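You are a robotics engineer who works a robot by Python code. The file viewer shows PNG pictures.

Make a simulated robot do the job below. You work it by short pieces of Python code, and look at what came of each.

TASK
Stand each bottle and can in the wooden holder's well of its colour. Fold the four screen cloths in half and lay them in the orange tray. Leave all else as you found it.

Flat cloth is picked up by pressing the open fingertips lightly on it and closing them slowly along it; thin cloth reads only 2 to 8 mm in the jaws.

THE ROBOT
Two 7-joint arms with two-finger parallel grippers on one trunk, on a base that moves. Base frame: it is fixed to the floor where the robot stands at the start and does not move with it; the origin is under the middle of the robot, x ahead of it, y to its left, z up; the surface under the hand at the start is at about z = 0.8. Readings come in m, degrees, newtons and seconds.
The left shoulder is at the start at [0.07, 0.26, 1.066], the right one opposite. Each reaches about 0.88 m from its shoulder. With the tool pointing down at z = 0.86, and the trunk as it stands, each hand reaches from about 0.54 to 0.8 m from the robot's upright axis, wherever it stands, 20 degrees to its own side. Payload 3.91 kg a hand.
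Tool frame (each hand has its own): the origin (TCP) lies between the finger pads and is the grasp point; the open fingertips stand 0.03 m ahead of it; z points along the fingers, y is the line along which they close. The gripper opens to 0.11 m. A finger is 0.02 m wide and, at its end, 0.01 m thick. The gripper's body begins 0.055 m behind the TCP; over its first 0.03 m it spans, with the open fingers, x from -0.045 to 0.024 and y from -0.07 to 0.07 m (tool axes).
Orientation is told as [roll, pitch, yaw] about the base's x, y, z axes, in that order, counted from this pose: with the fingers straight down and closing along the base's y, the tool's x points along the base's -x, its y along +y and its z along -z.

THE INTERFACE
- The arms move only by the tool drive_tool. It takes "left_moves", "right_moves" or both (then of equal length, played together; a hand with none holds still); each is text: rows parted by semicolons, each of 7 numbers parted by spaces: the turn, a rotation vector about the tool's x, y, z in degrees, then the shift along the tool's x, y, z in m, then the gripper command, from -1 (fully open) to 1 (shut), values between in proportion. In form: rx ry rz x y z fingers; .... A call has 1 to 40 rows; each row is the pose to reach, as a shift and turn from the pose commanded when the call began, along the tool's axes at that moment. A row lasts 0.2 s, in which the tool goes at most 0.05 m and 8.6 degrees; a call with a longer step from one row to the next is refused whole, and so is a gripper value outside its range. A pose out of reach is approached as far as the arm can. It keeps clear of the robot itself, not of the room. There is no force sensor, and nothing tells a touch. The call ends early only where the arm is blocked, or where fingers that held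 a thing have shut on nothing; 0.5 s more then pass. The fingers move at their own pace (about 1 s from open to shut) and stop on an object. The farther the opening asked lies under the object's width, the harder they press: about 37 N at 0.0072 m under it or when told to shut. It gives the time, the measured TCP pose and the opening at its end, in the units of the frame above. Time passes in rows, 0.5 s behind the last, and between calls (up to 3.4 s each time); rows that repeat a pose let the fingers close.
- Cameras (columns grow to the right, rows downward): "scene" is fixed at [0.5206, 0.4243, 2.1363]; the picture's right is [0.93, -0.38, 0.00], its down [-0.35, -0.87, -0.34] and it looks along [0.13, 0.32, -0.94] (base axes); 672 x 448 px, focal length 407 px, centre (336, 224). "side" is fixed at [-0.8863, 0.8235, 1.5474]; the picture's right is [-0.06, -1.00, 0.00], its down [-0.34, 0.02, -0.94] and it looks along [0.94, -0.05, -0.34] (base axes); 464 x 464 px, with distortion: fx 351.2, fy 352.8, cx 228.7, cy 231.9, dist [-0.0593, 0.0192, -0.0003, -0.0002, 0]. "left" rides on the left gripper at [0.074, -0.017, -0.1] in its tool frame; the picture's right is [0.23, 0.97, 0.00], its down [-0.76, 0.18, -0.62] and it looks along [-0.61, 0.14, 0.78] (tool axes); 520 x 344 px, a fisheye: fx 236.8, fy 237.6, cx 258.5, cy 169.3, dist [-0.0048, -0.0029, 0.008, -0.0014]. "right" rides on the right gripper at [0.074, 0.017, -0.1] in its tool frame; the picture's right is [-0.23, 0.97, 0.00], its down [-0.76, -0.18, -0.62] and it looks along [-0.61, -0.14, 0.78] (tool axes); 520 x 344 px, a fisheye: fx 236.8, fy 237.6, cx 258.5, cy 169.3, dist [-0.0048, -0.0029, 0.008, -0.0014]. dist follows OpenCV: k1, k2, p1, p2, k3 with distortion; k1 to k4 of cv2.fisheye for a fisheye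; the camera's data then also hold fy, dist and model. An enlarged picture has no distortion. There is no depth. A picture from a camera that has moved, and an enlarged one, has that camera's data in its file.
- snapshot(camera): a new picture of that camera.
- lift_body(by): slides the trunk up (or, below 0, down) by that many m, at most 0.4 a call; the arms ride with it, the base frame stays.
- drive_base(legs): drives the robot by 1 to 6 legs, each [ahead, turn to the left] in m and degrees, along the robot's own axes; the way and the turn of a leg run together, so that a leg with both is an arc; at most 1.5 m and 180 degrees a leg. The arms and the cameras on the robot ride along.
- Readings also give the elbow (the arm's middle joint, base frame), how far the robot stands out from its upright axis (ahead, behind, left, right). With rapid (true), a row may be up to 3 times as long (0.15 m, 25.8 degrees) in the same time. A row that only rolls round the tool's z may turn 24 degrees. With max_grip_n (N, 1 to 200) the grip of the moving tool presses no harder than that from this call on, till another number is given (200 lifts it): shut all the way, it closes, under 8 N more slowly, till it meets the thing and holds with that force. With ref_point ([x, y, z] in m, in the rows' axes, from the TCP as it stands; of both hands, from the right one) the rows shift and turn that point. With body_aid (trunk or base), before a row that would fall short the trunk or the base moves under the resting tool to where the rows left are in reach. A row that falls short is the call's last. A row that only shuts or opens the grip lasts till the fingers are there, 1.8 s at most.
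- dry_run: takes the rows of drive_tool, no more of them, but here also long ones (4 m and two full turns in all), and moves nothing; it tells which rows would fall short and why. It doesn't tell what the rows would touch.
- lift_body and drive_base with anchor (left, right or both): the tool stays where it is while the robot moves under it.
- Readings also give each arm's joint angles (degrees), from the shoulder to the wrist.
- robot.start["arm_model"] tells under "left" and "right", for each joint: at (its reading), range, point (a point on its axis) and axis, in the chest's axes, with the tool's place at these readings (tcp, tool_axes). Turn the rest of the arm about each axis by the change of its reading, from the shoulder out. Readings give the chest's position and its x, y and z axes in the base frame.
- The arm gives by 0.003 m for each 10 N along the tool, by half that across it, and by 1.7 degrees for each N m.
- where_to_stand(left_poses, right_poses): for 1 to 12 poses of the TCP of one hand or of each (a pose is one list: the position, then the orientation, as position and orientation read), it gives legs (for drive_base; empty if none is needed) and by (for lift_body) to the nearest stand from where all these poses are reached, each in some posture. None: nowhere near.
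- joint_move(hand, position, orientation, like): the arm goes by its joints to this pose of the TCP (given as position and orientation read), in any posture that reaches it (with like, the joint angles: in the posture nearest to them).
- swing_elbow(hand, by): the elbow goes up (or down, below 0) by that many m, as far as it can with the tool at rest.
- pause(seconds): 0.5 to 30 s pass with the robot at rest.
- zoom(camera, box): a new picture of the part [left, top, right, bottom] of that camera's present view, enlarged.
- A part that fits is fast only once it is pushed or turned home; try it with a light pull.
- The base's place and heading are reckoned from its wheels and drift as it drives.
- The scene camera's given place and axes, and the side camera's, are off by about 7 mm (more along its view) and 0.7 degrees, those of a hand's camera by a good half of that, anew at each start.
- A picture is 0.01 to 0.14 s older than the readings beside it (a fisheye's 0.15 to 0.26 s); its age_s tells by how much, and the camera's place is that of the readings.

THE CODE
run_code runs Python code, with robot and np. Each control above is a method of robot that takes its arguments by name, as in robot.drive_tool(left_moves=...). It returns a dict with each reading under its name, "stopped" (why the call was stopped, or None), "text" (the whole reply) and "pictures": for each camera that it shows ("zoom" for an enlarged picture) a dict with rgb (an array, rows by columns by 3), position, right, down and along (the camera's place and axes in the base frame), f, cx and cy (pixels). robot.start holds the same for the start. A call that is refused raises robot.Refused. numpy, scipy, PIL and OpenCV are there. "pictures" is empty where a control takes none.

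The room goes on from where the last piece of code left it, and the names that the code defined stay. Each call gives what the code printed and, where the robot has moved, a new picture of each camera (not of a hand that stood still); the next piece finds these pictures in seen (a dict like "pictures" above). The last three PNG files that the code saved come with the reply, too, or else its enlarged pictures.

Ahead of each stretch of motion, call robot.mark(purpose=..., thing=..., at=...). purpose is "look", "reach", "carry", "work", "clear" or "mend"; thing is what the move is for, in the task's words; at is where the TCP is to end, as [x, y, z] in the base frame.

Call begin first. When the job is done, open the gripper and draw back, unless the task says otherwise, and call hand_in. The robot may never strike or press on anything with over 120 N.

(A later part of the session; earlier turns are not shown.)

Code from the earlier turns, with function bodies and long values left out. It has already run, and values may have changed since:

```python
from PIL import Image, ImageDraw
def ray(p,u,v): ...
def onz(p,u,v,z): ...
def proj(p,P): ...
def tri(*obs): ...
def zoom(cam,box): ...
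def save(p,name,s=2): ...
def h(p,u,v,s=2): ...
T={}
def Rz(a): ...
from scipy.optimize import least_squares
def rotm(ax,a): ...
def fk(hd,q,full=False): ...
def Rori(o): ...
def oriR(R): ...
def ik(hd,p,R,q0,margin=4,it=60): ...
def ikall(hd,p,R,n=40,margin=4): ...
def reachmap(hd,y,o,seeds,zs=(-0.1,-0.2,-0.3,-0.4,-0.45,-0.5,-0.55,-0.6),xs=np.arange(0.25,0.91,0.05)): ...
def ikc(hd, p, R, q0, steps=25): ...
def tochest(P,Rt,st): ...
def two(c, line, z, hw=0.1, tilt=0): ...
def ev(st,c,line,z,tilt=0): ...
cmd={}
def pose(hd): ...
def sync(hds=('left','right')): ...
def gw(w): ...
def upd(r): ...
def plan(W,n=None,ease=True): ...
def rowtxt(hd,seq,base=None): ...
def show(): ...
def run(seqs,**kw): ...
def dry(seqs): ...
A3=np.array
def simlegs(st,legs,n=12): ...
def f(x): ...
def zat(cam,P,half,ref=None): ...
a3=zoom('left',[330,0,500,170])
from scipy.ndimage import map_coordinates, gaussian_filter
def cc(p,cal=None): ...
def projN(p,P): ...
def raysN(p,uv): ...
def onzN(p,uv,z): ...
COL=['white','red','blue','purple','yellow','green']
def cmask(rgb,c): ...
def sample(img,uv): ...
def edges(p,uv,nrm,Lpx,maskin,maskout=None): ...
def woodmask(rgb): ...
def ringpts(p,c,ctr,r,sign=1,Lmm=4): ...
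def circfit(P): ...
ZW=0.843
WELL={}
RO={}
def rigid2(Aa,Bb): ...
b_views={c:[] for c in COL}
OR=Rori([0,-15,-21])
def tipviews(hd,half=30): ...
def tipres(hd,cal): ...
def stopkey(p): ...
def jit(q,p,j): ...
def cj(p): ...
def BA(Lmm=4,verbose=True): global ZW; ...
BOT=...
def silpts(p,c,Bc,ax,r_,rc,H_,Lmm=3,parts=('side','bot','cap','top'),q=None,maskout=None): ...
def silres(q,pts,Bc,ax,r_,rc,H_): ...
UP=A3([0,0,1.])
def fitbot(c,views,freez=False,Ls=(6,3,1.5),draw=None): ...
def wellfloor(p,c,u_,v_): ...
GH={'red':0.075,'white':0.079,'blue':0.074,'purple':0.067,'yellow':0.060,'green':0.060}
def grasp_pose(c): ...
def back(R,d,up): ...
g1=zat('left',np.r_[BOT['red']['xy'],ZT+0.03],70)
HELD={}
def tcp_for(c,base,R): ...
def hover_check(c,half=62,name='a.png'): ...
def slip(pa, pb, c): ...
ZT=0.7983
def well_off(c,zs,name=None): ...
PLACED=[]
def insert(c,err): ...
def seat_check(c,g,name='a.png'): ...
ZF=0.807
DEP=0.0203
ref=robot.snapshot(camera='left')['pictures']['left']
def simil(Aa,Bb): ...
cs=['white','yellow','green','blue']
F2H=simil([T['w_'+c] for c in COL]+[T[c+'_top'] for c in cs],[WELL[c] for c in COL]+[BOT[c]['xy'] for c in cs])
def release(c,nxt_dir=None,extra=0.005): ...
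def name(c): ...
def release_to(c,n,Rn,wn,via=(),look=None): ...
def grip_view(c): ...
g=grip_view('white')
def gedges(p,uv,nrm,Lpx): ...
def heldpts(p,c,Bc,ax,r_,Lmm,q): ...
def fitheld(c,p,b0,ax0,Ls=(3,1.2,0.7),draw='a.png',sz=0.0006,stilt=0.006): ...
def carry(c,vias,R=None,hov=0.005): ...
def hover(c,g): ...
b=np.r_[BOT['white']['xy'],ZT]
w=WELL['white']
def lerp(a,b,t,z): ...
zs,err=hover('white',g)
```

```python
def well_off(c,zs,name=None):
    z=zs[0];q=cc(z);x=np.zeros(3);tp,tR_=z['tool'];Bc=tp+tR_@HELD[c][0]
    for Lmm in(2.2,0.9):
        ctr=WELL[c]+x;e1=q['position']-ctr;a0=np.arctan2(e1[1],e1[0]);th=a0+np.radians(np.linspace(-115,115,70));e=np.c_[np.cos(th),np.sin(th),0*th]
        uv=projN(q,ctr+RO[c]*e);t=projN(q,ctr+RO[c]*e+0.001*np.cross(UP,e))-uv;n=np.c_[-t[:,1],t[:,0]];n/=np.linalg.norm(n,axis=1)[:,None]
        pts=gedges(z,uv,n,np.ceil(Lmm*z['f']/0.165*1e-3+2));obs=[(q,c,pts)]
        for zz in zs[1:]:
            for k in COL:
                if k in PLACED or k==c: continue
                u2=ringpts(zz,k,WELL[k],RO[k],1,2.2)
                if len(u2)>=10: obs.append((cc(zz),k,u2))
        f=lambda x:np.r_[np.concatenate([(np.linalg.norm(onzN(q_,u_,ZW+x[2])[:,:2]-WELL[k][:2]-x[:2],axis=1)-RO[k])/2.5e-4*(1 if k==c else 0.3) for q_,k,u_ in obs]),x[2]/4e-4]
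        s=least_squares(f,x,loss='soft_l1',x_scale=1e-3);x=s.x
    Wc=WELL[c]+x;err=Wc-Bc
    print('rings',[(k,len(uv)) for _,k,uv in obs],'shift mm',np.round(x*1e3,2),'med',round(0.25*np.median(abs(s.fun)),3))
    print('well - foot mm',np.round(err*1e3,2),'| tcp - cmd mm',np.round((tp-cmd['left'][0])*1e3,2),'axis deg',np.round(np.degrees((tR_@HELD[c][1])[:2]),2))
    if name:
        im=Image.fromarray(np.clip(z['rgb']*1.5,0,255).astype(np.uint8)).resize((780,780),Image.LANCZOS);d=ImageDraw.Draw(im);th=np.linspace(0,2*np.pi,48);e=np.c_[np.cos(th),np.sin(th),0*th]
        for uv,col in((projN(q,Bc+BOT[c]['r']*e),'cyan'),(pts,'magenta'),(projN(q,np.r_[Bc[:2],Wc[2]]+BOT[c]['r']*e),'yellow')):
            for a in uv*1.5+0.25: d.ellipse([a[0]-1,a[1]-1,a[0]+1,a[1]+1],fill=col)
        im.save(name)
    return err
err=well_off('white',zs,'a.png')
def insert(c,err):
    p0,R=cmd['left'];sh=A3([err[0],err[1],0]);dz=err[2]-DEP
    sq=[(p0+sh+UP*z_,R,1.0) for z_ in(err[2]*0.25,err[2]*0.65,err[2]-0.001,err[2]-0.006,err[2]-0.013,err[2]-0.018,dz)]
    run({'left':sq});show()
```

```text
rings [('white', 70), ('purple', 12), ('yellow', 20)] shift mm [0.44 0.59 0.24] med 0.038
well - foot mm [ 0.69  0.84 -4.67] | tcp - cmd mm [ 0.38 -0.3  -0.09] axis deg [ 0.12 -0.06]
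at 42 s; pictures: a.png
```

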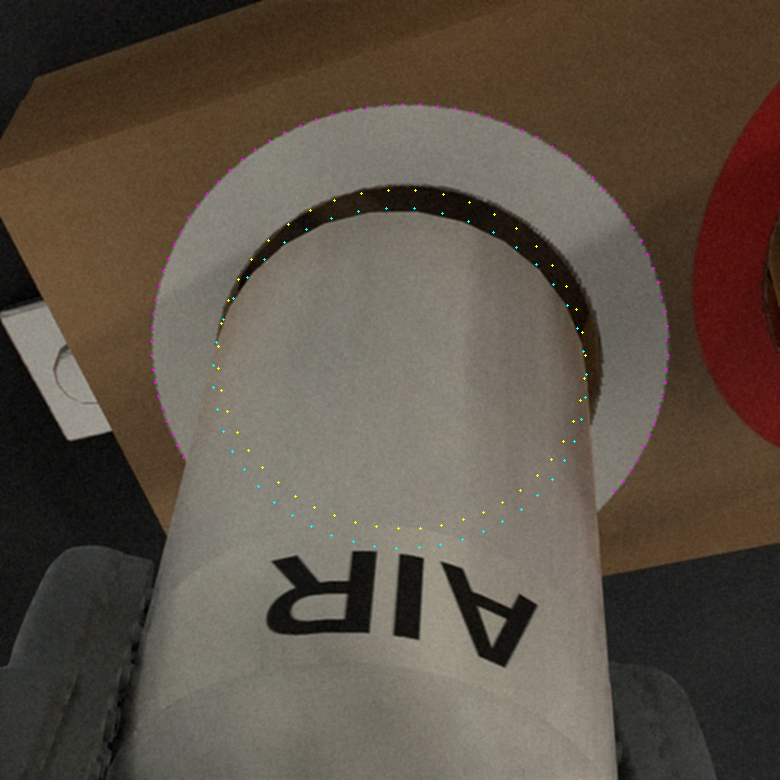

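```python
insert('white',err);sz=seat_check('white',g)
```

```text
left [0.8156, 0.9053, 0.8858] [0.0, -14.9, -21.0] w 0.0497 [95.1, 4.9, -114.3, 90.9, -58.0, -7.8, 147.4] err mm [ 1.  -0.5 -0. ]
right [0.7233, 0.5791, 1.0908] [-0.1, 0.1, -82.6] w 0.0601 [135.2, 41.2, -124.2, 128.5, -68.0, 24.4, -98.2] err mm [ 0.5 -0.4 -0.3]
t 43.8 base [0.2703, 0.8146, 7.2] chest [0.27, 0.8136, 1.2161] stopped None
slip in hand mm (right,down) [-0.03 -0.02] corr 0.794
foot [0.8172 0.9046 0.8071] well [0.8162 0.9043 0.8271] floor 0.807
at 44 s; pictures: scene, left, side, a.png
```

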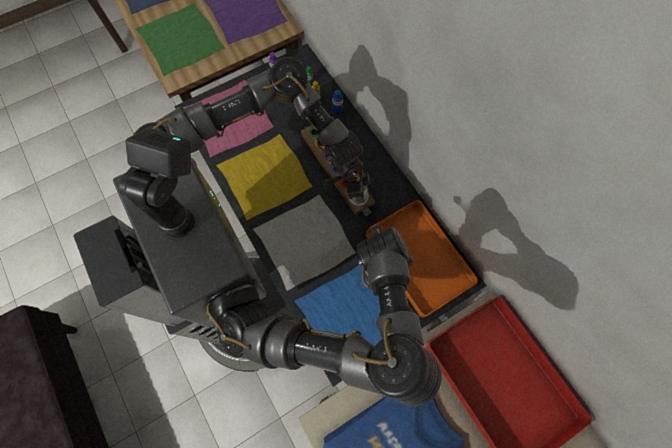

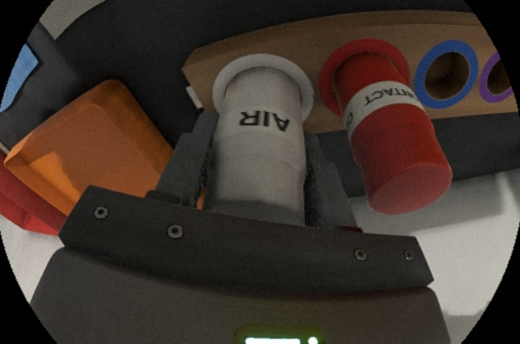

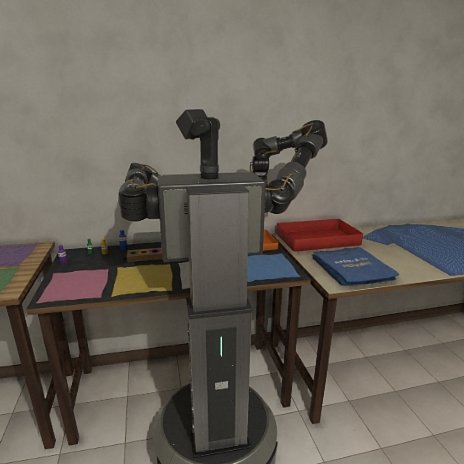

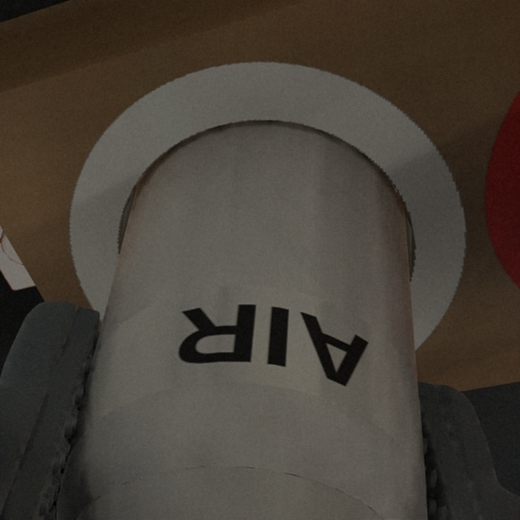

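```python
PLACED.append('white')
def release(c,extra=0.004):
    p0,R=cmd['left'];p0=p0.copy();p0[2]=pose('left')[0][2];w=2*BOT[c]['r']+2*extra
    robot.mark(purpose='clear',thing=name(c),at=(p0+back(R,0.012,0.075)).tolist())
    return p0,R,w
for c in('blue','yellow','green'): BOT[c]['xy']=BOT[c]['xy']+A3([0.001,-0.0007])
RB=Rori([0,-15,0]);RW=Rori([0,-15,-40])
release_to('white','blue',RB,0.062,via=[(A3([0.815,1.04,0.985]),Rori([0,-15,-14]))])
def grip_view(c):
    z=zat('left',np.r_[BOT[c]['xy'],ZT+0.028],62);fitheld(c,z,np.r_[BOT[c]['xy'],ZT+0.0007],UP);return z
g=grip_view('blue')
```

```text
19 every row is in reach
left [0.8962, 1.2848, 0.8723] [-0.2, -15.0, 0.2] w 0.0379 [93.1, 33.9, -121.6, 63.1, -50.1, 8.9, 117.8] err mm [0.3 0.3 0. ]
right [0.7231, 0.5792, 1.0909] [-0.1, 0.1, -82.6] w 0.0601 [135.1, 41.2, -124.3, 128.5, -68.0, 24.3, -98.1] err mm [ 0.3 -0.3 -0.2]
t 51.1 base [0.2703, 0.8146, 7.2] chest [0.2698, 0.8137, 1.2167] stopped None
blue base [0.8952 1.2841 0.7988] moved mm [-0.76 -0.38 -0.15] tilt deg [ 0.1  -0.03] r 0.01938 in tool [20.01 -0.41 70.68] {'side': 40, 'bot': 36} med 0.025
at 51 s; pictures: scene, left, side, a.png
```

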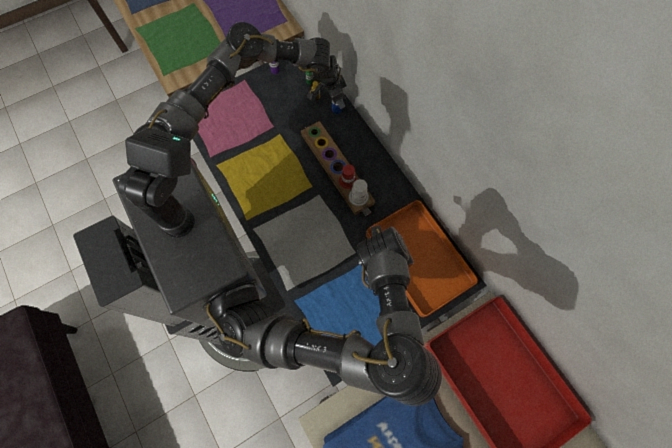

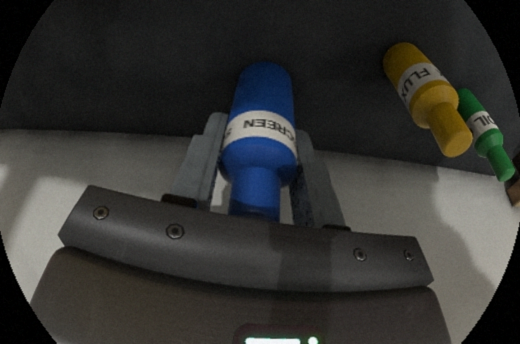

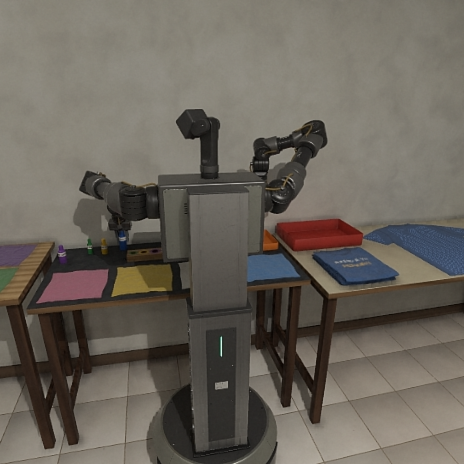

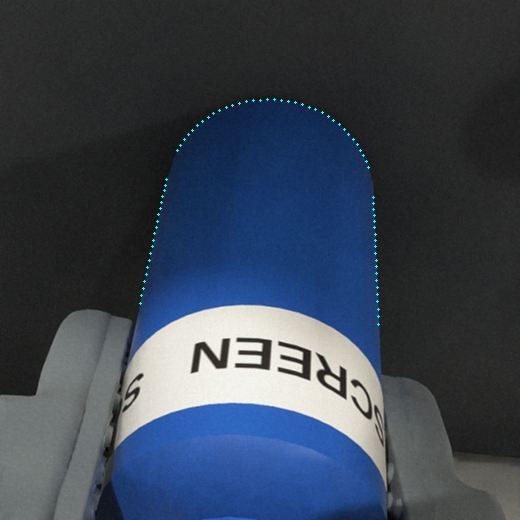

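```python
ref=robot.snapshot(camera='left')['pictures']['left']
for c,hf in(('yellow',62),('green',50)):
    b_views[c]=[zat('left',np.r_[BOT[c]['xy'],0.84],hf,ref)];fitbot(c,b_views[c],Ls=(4,2,1.2),draw='b.png' if c=='yellow' else 'c.png')
b=np.r_[BOT['blue']['xy'],ZT];w=WELL['blue']
carry('blue',[(lerp(b,w,0.02,0.826),RB,0.025),(lerp(b,w,0.45,0.862),Rori([0,-15,-17]),0.04),(lerp(b,w,0.9,0.858),Rori([0,-15,-37]),0.04)],R=RW)
zs,err=hover('blue',g)
```

```text
yellow [0.8409 1.3715 0.0153 0.0086 0.0814 0.7983] n [{'side': 25, 'cap': 9, 'bot': 30, 'top': 13}] med mm 0.151
green [0.8415 1.4472 0.0106 0.0054 0.0816 0.7983] n [{'side': 22, 'cap': 5, 'bot': 14, 'top': 9}] med mm 0.104
12 every row is in reach
left [0.7961, 1.0393, 0.9051] [0.2, -15.1, -39.9] w 0.0378 [99.8, 26.2, -118.2, 103.0, -51.7, -3.9, 118.2] err mm [ 0.5 -0.4 -0.4]
right [0.7233, 0.5795, 1.0911] [-0.1, 0.0, -82.6] w 0.0601 [135.4, 41.2, -124.2, 128.4, -68.1, 24.6, -98.2] err mm [0.5 0.  0. ]
t 53.8 base [0.2703, 0.8146, 7.2] chest [0.27, 0.8141, 1.2148] stopped None
slip in hand mm (right,down) [-0.04 -0.08] corr 0.965
rings [('blue', 70), ('purple', 45), ('yellow', 23)] shift mm [0.93 0.1  0.3 ] med 0.051
well - foot mm [ 0.69  0.36 -4.29] | tcp - cmd mm [ 0.48 -0.37 -0.41] axis deg [-0.27 -0.32]
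at 54 s; pictures: scene, left, side, b.png, c.png, a.png
```

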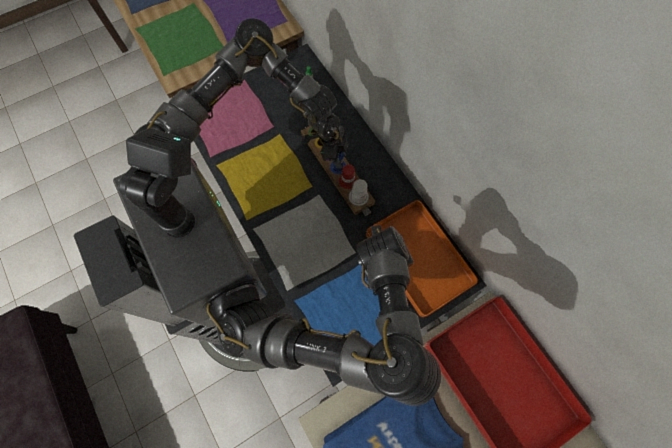

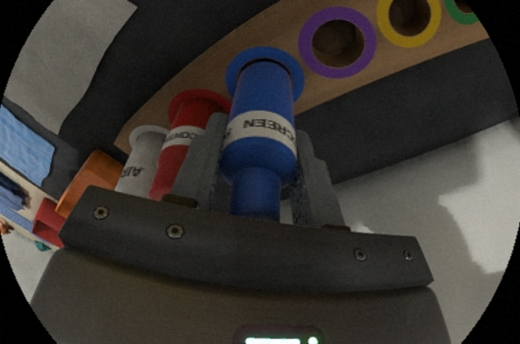

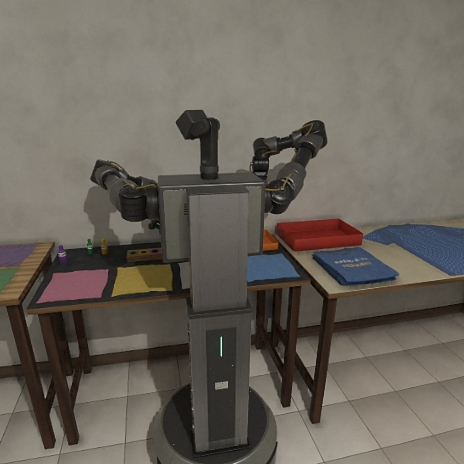

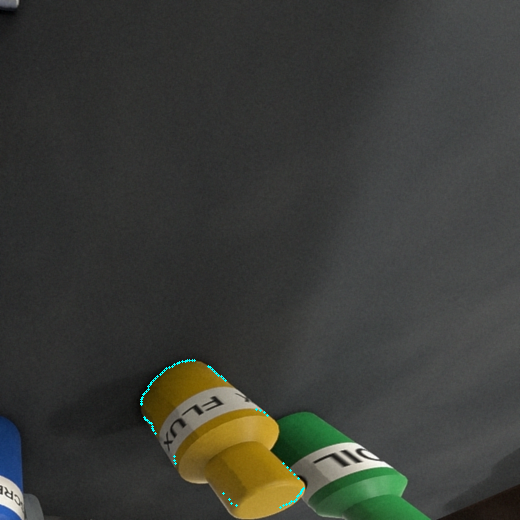

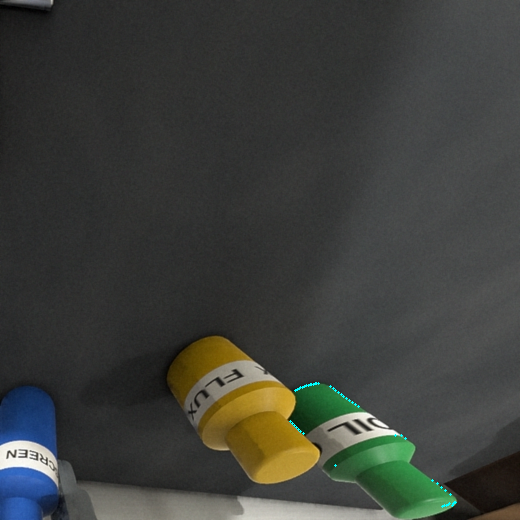

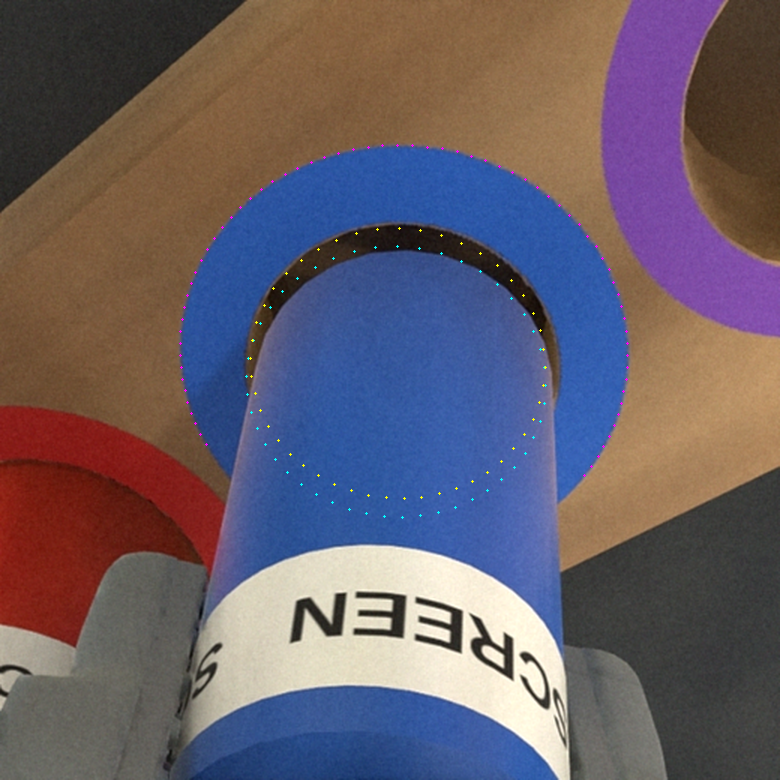

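```python
BOT['green'].update(xy=A3([0.8440,1.4477]),r=0.0128,rc=0.0074,H=0.081);BOT['yellow'].update(r=0.0154)
insert('blue',err);sz=seat_check('blue',g)
```

```text
left [0.7963, 1.0399, 0.8804] [0.2, -15.0, -39.8] w 0.0379 [96.8, 25.9, -118.7, 101.3, -50.3, -5.8, 116.4] err mm [-0.  -0.1 -0.5]
right [0.7233, 0.5792, 1.0908] [-0.1, 0.1, -82.6] w 0.0601 [135.4, 41.2, -124.2, 128.4, -68.1, 24.6, -98.2] err mm [ 0.5 -0.3 -0.3]
t 55.5 base [0.2703, 0.8146, 7.2] chest [0.27, 0.8137, 1.2148] stopped None
slip in hand mm (right,down) [ 0.01 -0.02] corr 0.972
foot [0.7954 1.0404 0.8069] well [0.7951 1.04   0.8271] floor 0.807
at 56 s; pictures: scene, left, side, a.png
```

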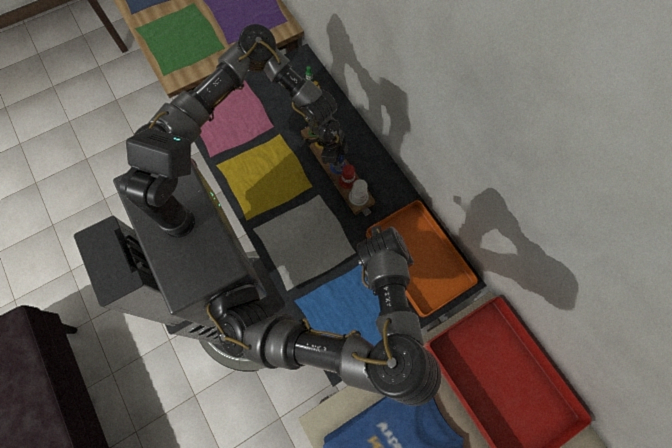

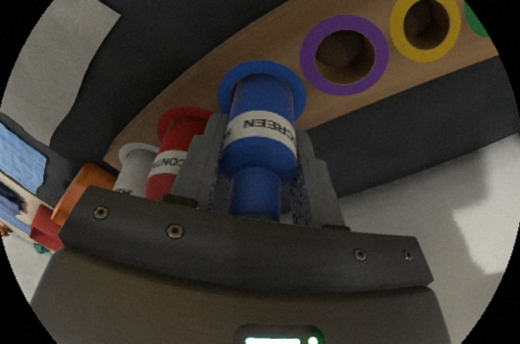

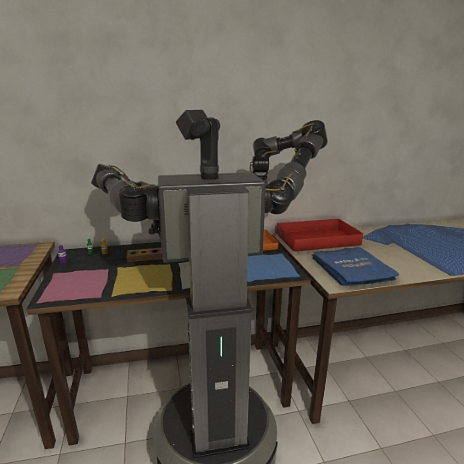

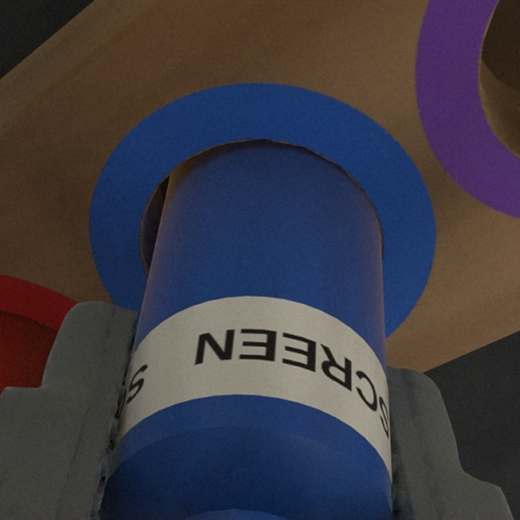

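```python
PLACED.append('blue');GH['purple']=0.064
release_to('blue','purple',OR,0.06,via=[(A3([0.745,1.22,0.97]),Rori([0,-15,-32]))])
g=grip_view('purple')
```

```text
22 every row is in reach
left [0.7376, 1.5529, 0.8625] [-0.1, -15.1, -21.0] w 0.0339 [86.2, 54.8, -120.3, 37.0, -52.8, 33.8, 56.4] err mm [0.8 0.  0.2]
right [0.7231, 0.5792, 1.0909] [-0.1, 0.1, -82.6] w 0.0601 [135.0, 41.2, -124.3, 128.5, -67.9, 24.2, -98.1] err mm [ 0.3 -0.3 -0.2]
t 63.6 base [0.2703, 0.8146, 7.2] chest [0.2698, 0.8137, 1.2172] stopped None
purple base [0.7368 1.5531 0.7988] moved mm [-0.04  0.24 -0.16] tilt deg [ 0.08 -0.05] r 0.01734 in tool [17.38 -0.   61.24] {'side': 40, 'bot': 36} med 0.025
at 64 s; pictures: scene, left, side, a.png
```

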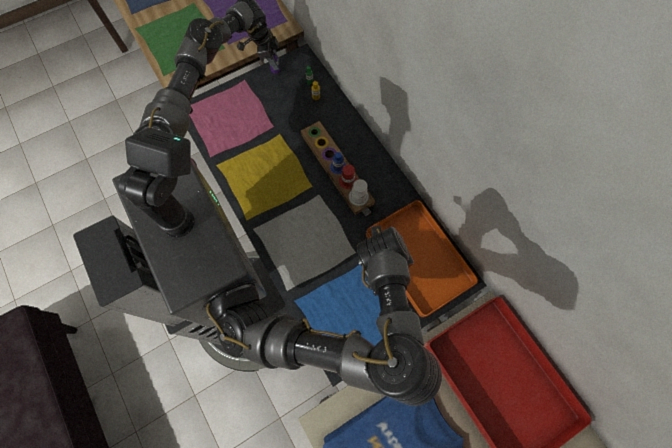

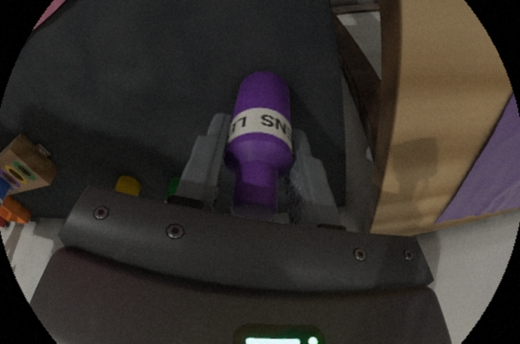

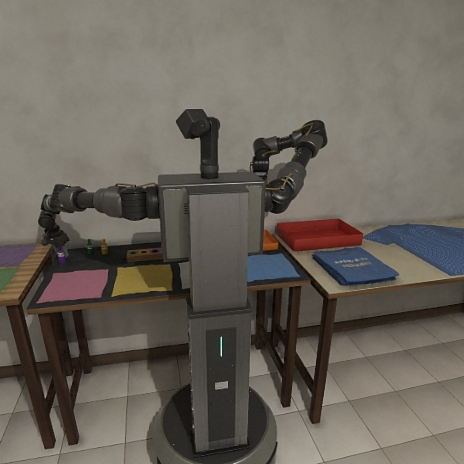

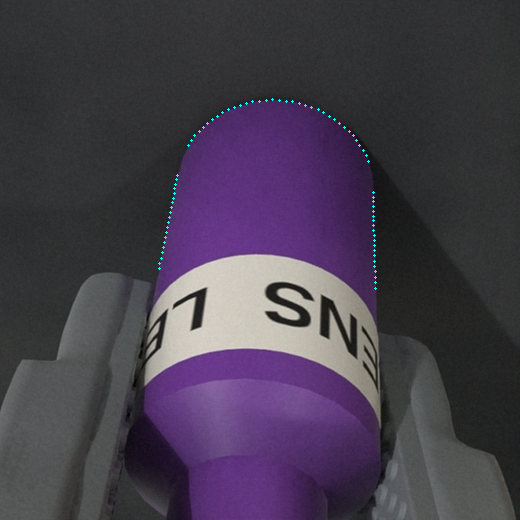

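```python
b=np.r_[BOT['purple']['xy'],ZT];w=WELL['purple']
carry('purple',[(lerp(b,w,0.02,0.826),OR,0.025),(lerp(b,w,0.45,0.865),Rori([0,-15,-29]),0.045),(lerp(b,w,0.93,0.858),Rori([0,-15,-39]),0.045)],R=RW)
zs,err=hover('purple',g)
```

```text
17 every row is in reach
left [0.7861, 1.0996, 0.8952] [-0.3, -15.0, -40.0] w 0.0337 [91.3, 37.0, -106.4, 102.6, -60.1, -6.5, 106.6] err mm [ 0.1  0.1 -0.5]
right [0.7232, 0.5794, 1.0909] [-0.1, 0.1, -82.6] w 0.0601 [134.9, 41.2, -124.3, 128.6, -67.9, 24.0, -98.1] err mm [ 0.4 -0.1 -0.2]
t 67.3 base [0.2703, 0.8146, 7.2] chest [0.2699, 0.8139, 1.2184] stopped None
slip in hand mm (right,down) [ 0. -0.] corr 0.976
rings [('purple', 70), ('yellow', 72), ('green', 11)] shift mm [ 0.43  0.29 -0.88] med 0.041
well - foot mm [ 1.01  0.43 -5.37] | tcp - cmd mm [ 0.12  0.11 -0.51] axis deg [0.26 0.01]
at 67 s; pictures: scene, left, side, a.png
```

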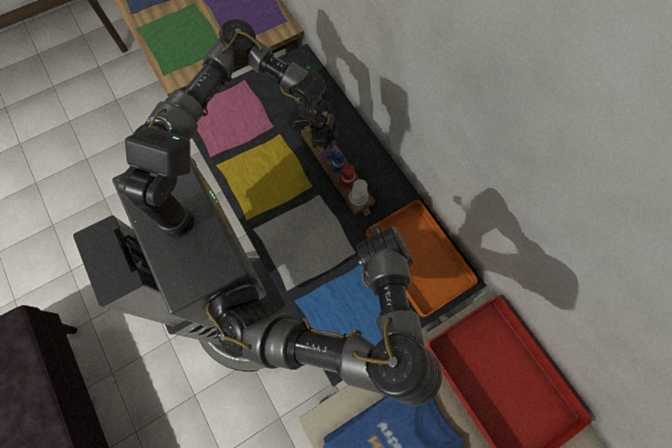

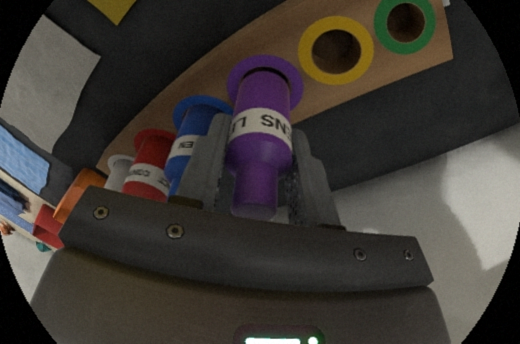

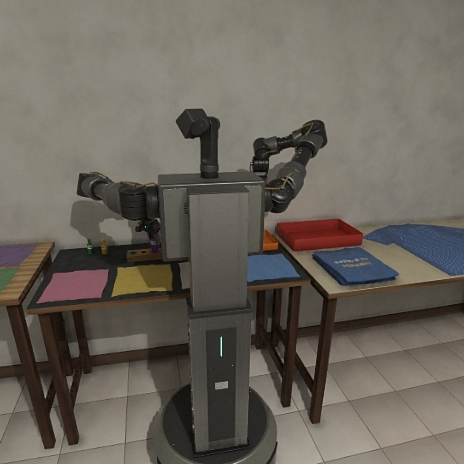

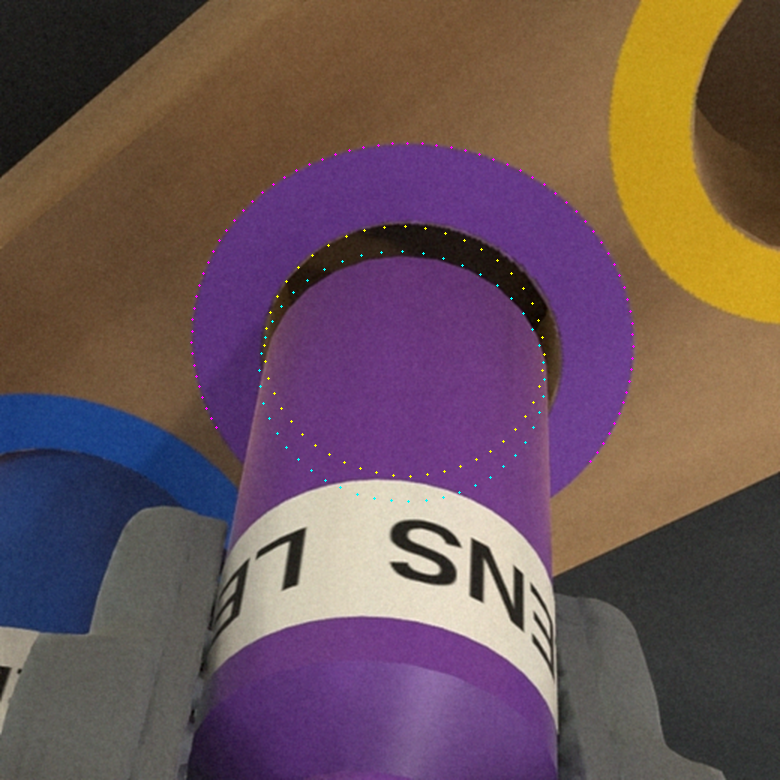

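```python
def seated(c,g):
    tp,tR_=pose('left');b0=tp+tR_@HELD[c][0];z=zat('left',b0+UP*0.03,62);mm=slip(g,z,c);print('foot',b0);save(z,'b.png',1)
    return b0[2]<0.8085 and abs(mm).max()<0.5
insert('purple',err)
if seated('purple',g):
    PLACED.append('purple')
    RY=Rori([0,-15,-12])
    release_to('purple','yellow',RY,0.054,via=[(A3([0.785,1.20,0.955]),Rori([0,-15,-30]))])
    g=grip_view('yellow')
```

```text
left [0.7877, 1.0998, 0.8705] [-0.2, -15.0, -40.0] w 0.0337 [88.4, 36.5, -106.9, 100.4, -58.1, -8.2, 104.4] err mm [ 0.7 -0.1  0.5]
right [0.7232, 0.5792, 1.0909] [-0.1, 0.1, -82.6] w 0.0601 [134.9, 41.2, -124.3, 128.6, -67.9, 24.0, -98.1] err mm [ 0.4 -0.3 -0.2]
t 69.0 base [0.2703, 0.8146, 7.2] chest [0.2698, 0.8137, 1.2184] stopped None
slip in hand mm (right,down) [0.02 0.04] corr 0.979
foot [0.7868 1.1002 0.8068]
15 every row is in reach
left [0.8416, 1.3711, 0.8586] [0.1, -14.9, -11.9] w 0.0298 [88.2, 46.8, -111.9, 62.9, -53.4, 9.0, 91.4] err mm [ 0.7 -0.4  0.3]
right [0.7232, 0.5793, 1.0909] [-0.1, 0.1, -82.6] w 0.0601 [135.2, 41.2, -124.2, 128.5, -68.0, 24.5, -98.2] err mm [ 0.4 -0.2 -0.2]
t 75.4 base [0.2703, 0.8146, 7.2] chest [0.2698, 0.8138, 1.2157] stopped None
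yellow base [0.8411 1.3709 0.799 ] moved mm [ 0.28 -0.58 -0.04] tilt deg [ 0.09 -0.1 ] r 0.01535 in tool [15.74 -0.35 57.53] {'side': 40, 'bot': 36} med 0.031
at 75 s; pictures: scene, left, side, b.png, a.png
```

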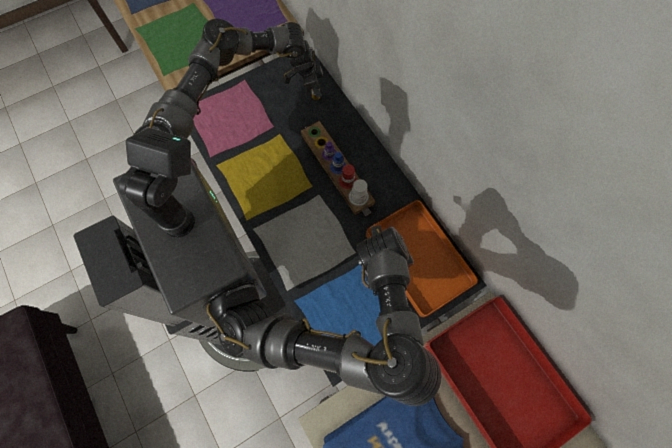

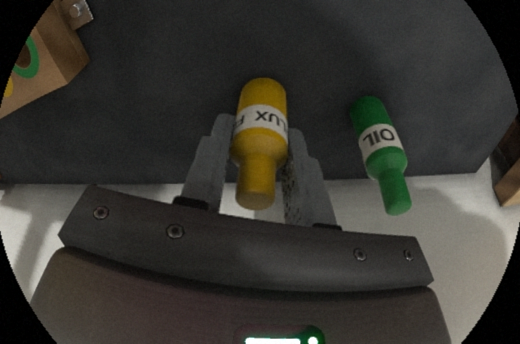

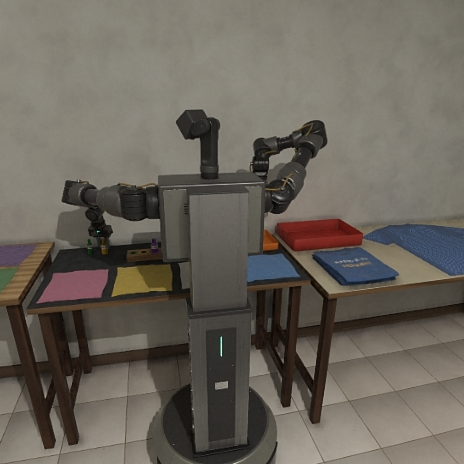

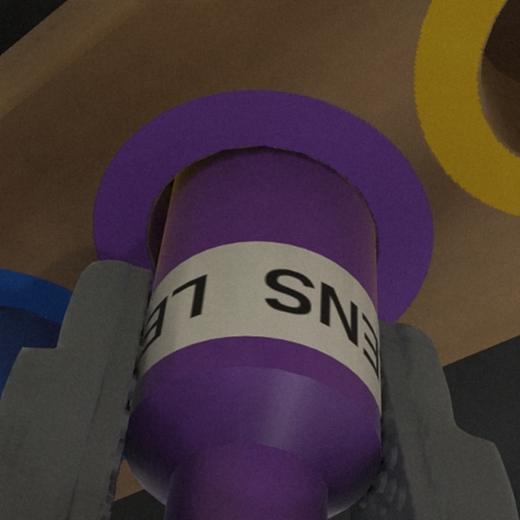

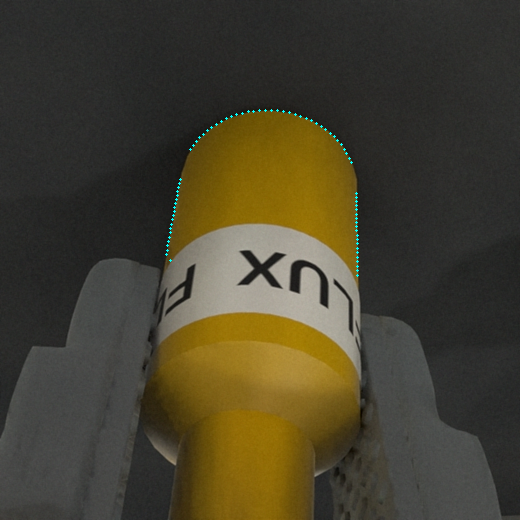

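```python
b_views['green']=[zat('left',np.r_[BOT['green']['xy'],0.842],66)];fitbot('green',b_views['green'],Ls=(4,2,1.2),draw='b.png')
b=np.r_[BOT['yellow']['xy'],ZT];w=WELL['yellow']
carry('yellow',[(lerp(b,w,0.03,0.826),RY,0.025),(lerp(b,w,0.45,0.858),Rori([0,-15,-24]),0.04),(lerp(b,w,0.9,0.855),Rori([0,-15,-37]),0.04)],R=RW)
zs,err=hover('yellow',g)
```

```text
green [0.8447 1.447  0.0131 0.0077 0.0801 0.7983] n [{'side': 27, 'cap': 5, 'bot': 30, 'top': 3}] med mm 0.061
11 every row is in reach
left [0.7777, 1.1559, 0.892] [0.1, -14.9, -39.9] w 0.0297 [93.1, 44.0, -108.9, 102.7, -58.5, -4.3, 100.2] err mm [ 0.7 -0.6  0.3]
right [0.7233, 0.5791, 1.0908] [-0.1, 0.1, -82.6] w 0.0601 [135.6, 41.2, -124.1, 128.3, -68.2, 24.9, -98.3] err mm [ 0.5 -0.4 -0.3]
t 78.1 base [0.2703, 0.8146, 7.2] chest [0.27, 0.8136, 1.2129] stopped None
slip in hand mm (right,down) [-0.06 -0.04] corr 0.975
rings [('yellow', 70), ('green', 31)] shift mm [ 0.89 -0.97  1.54] med 0.031
well - foot mm [ 0.71 -0.5  -3.76] | tcp - cmd mm [ 0.7  -0.62  0.3 ] axis deg [ 0.03 -0.13]
at 78 s; pictures: scene, left, side, b.png, a.png
```

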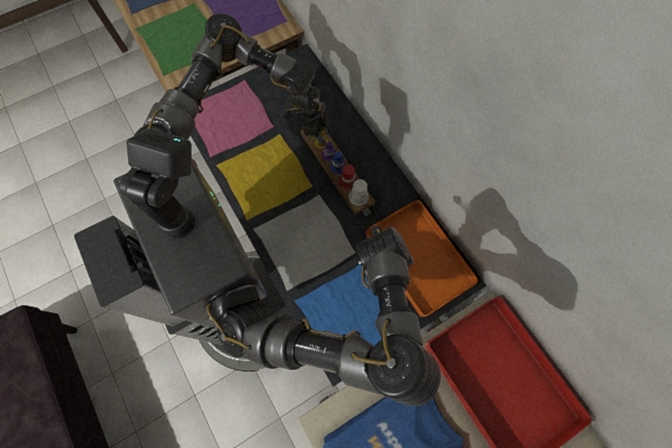

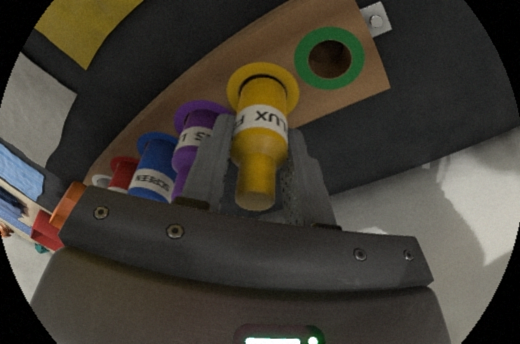

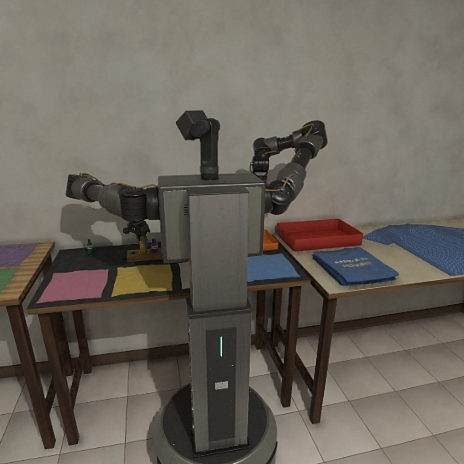

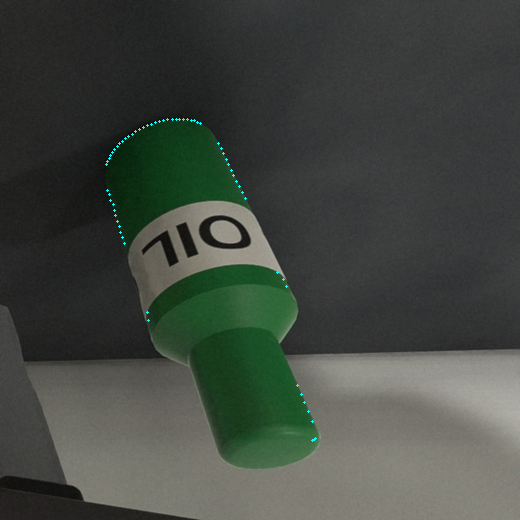

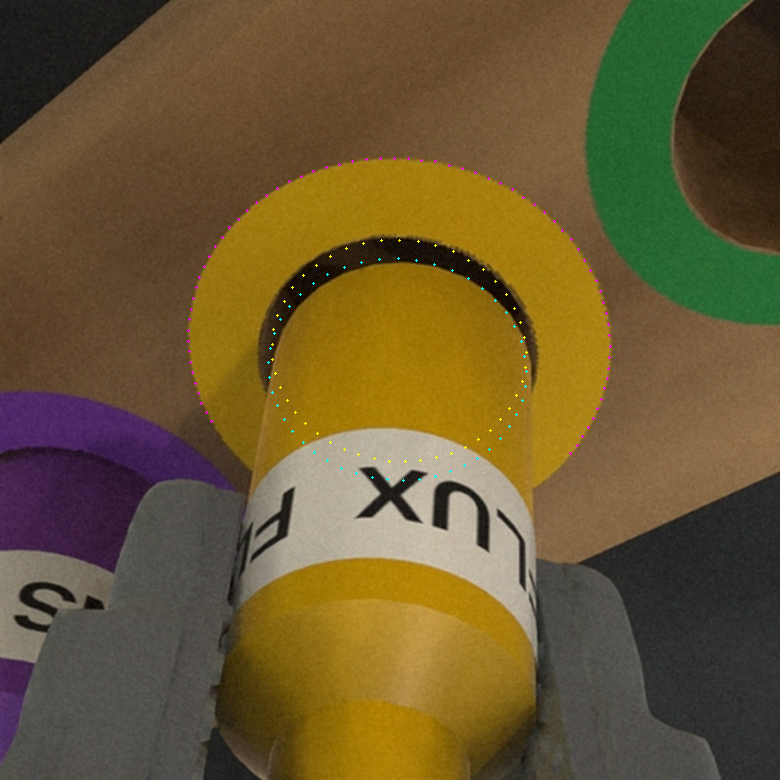

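```python
err=A3([err[0]*0.6,err[1]*0.6,-0.0046])
insert('yellow',err)
if seated('yellow',g):
    PLACED.append('yellow');GH['green']=0.059
    RG=Rori([0,-18,-8]);RG=Rori([0,-15,-8])
    release_to('yellow','green',RG,0.05,via=[(A3([0.785,1.27,0.95]),Rori([0,-15,-28]))])
    g=grip_view('green')
```

```text
left [0.7776, 1.1556, 0.8666] [0.1, -14.9, -39.9] w 0.0297 [89.9, 43.5, -109.2, 100.9, -56.3, -6.1, 98.4] err mm [ 0.2 -0.6 -0.2]
right [0.7233, 0.5792, 1.0908] [-0.1, 0.1, -82.6] w 0.0601 [135.6, 41.2, -124.1, 128.3, -68.2, 24.9, -98.3] err mm [ 0.5 -0.3 -0.3]
t 79.9 base [0.2703, 0.8146, 7.2] chest [0.27, 0.8137, 1.2129] stopped None
slip in hand mm (right,down) [-0.    0.03] corr 0.964
foot [0.7771 1.1557 0.807 ]
16 every row is in reach
left [0.8451, 1.4468, 0.8577] [0.1, -14.9, -8.3] w 0.0253 [86.0, 43.3, -114.3, 41.5, -53.7, 20.6, 81.7] err mm [ 0.4 -0.2  0.4]
right [0.7231, 0.5793, 1.0909] [-0.1, 0.1, -82.6] w 0.0601 [135.4, 41.2, -124.2, 128.4, -68.1, 24.6, -98.2] err mm [ 0.3 -0.2 -0.2]
t 86.7 base [0.2703, 0.8146, 7.2] chest [0.2698, 0.8138, 1.2145] stopped None
green base [0.8442 1.4466 0.799 ] moved mm [-0.48 -0.46  0.03] tilt deg [ 0.08 -0.1 ] r 0.01311 in tool [15.91 -0.46 56.48] {'side': 40, 'bot': 36} med 0.021
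at 87 s; pictures: scene, left, side, b.png, a.png
```

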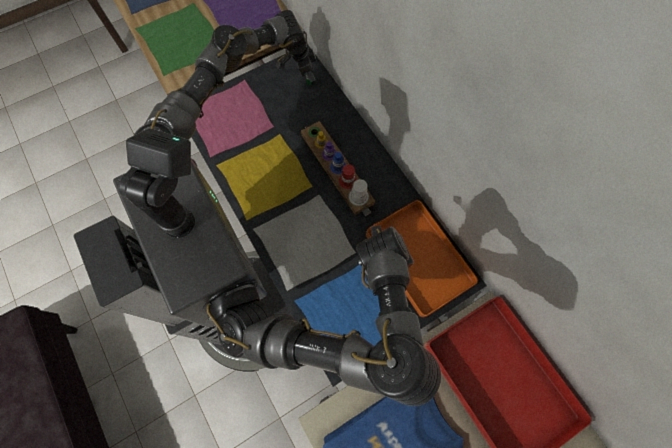

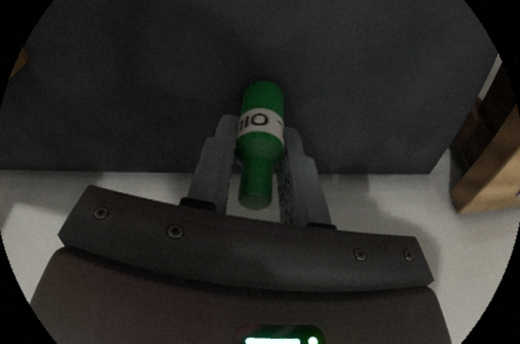

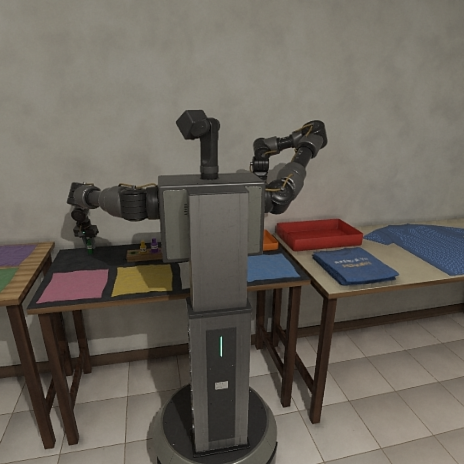

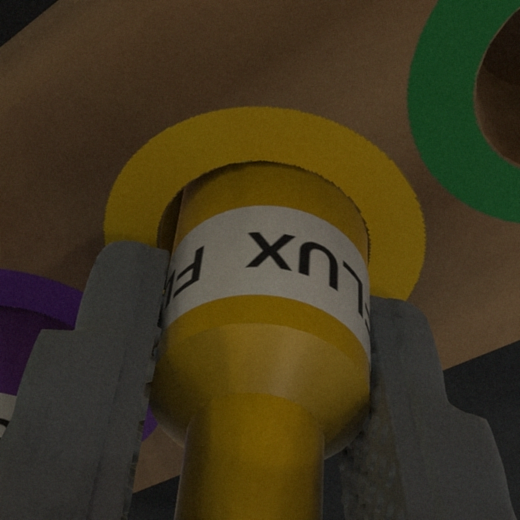

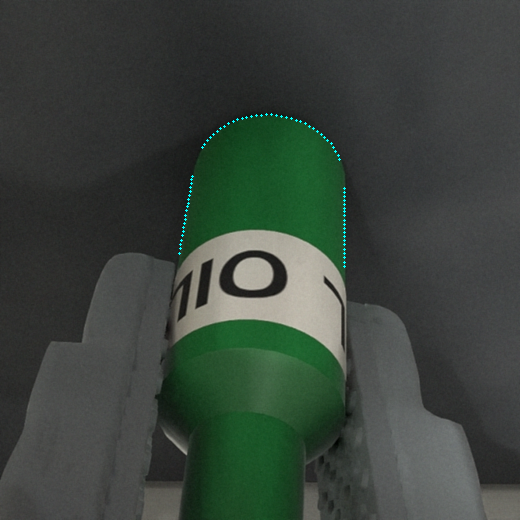

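```python
b=np.r_[BOT['green']['xy'],ZT];w=WELL['green']
carry('green',[(lerp(b,w,0.04,0.826),RG,0.025),(lerp(b,w,0.45,0.856),Rori([0,-15,-22]),0.04),(lerp(b,w,0.9,0.854),Rori([0,-15,-37]),0.04)],R=RW)
zs,err=hover('green',g)
```

```text
11 every row is in reach
left [0.7695, 1.2082, 0.8905] [0.1, -15.2, -39.9] w 0.0252 [92.1, 50.3, -108.3, 100.6, -58.2, -2.4, 92.1] err mm [ 0.1  0.3 -0.2]
right [0.7232, 0.5795, 1.0909] [-0.1, 0.1, -82.6] w 0.0601 [135.2, 41.2, -124.2, 128.5, -68.0, 24.4, -98.2] err mm [ 0.4  0.  -0.2]
t 89.2 base [0.2703, 0.8146, 7.2] chest [0.2699, 0.814, 1.216] stopped None
slip in hand mm (right,down) [0.02 0.01] corr 0.98
rings [('green', 70)] shift mm [-0.42 -0.21 -0.08] med 0.022
well - foot mm [-0.23 -0.48 -4.84] | tcp - cmd mm [ 0.09  0.33 -0.23] axis deg [-0.22  0.07]
at 89 s; pictures: scene, left, side, a.png
```

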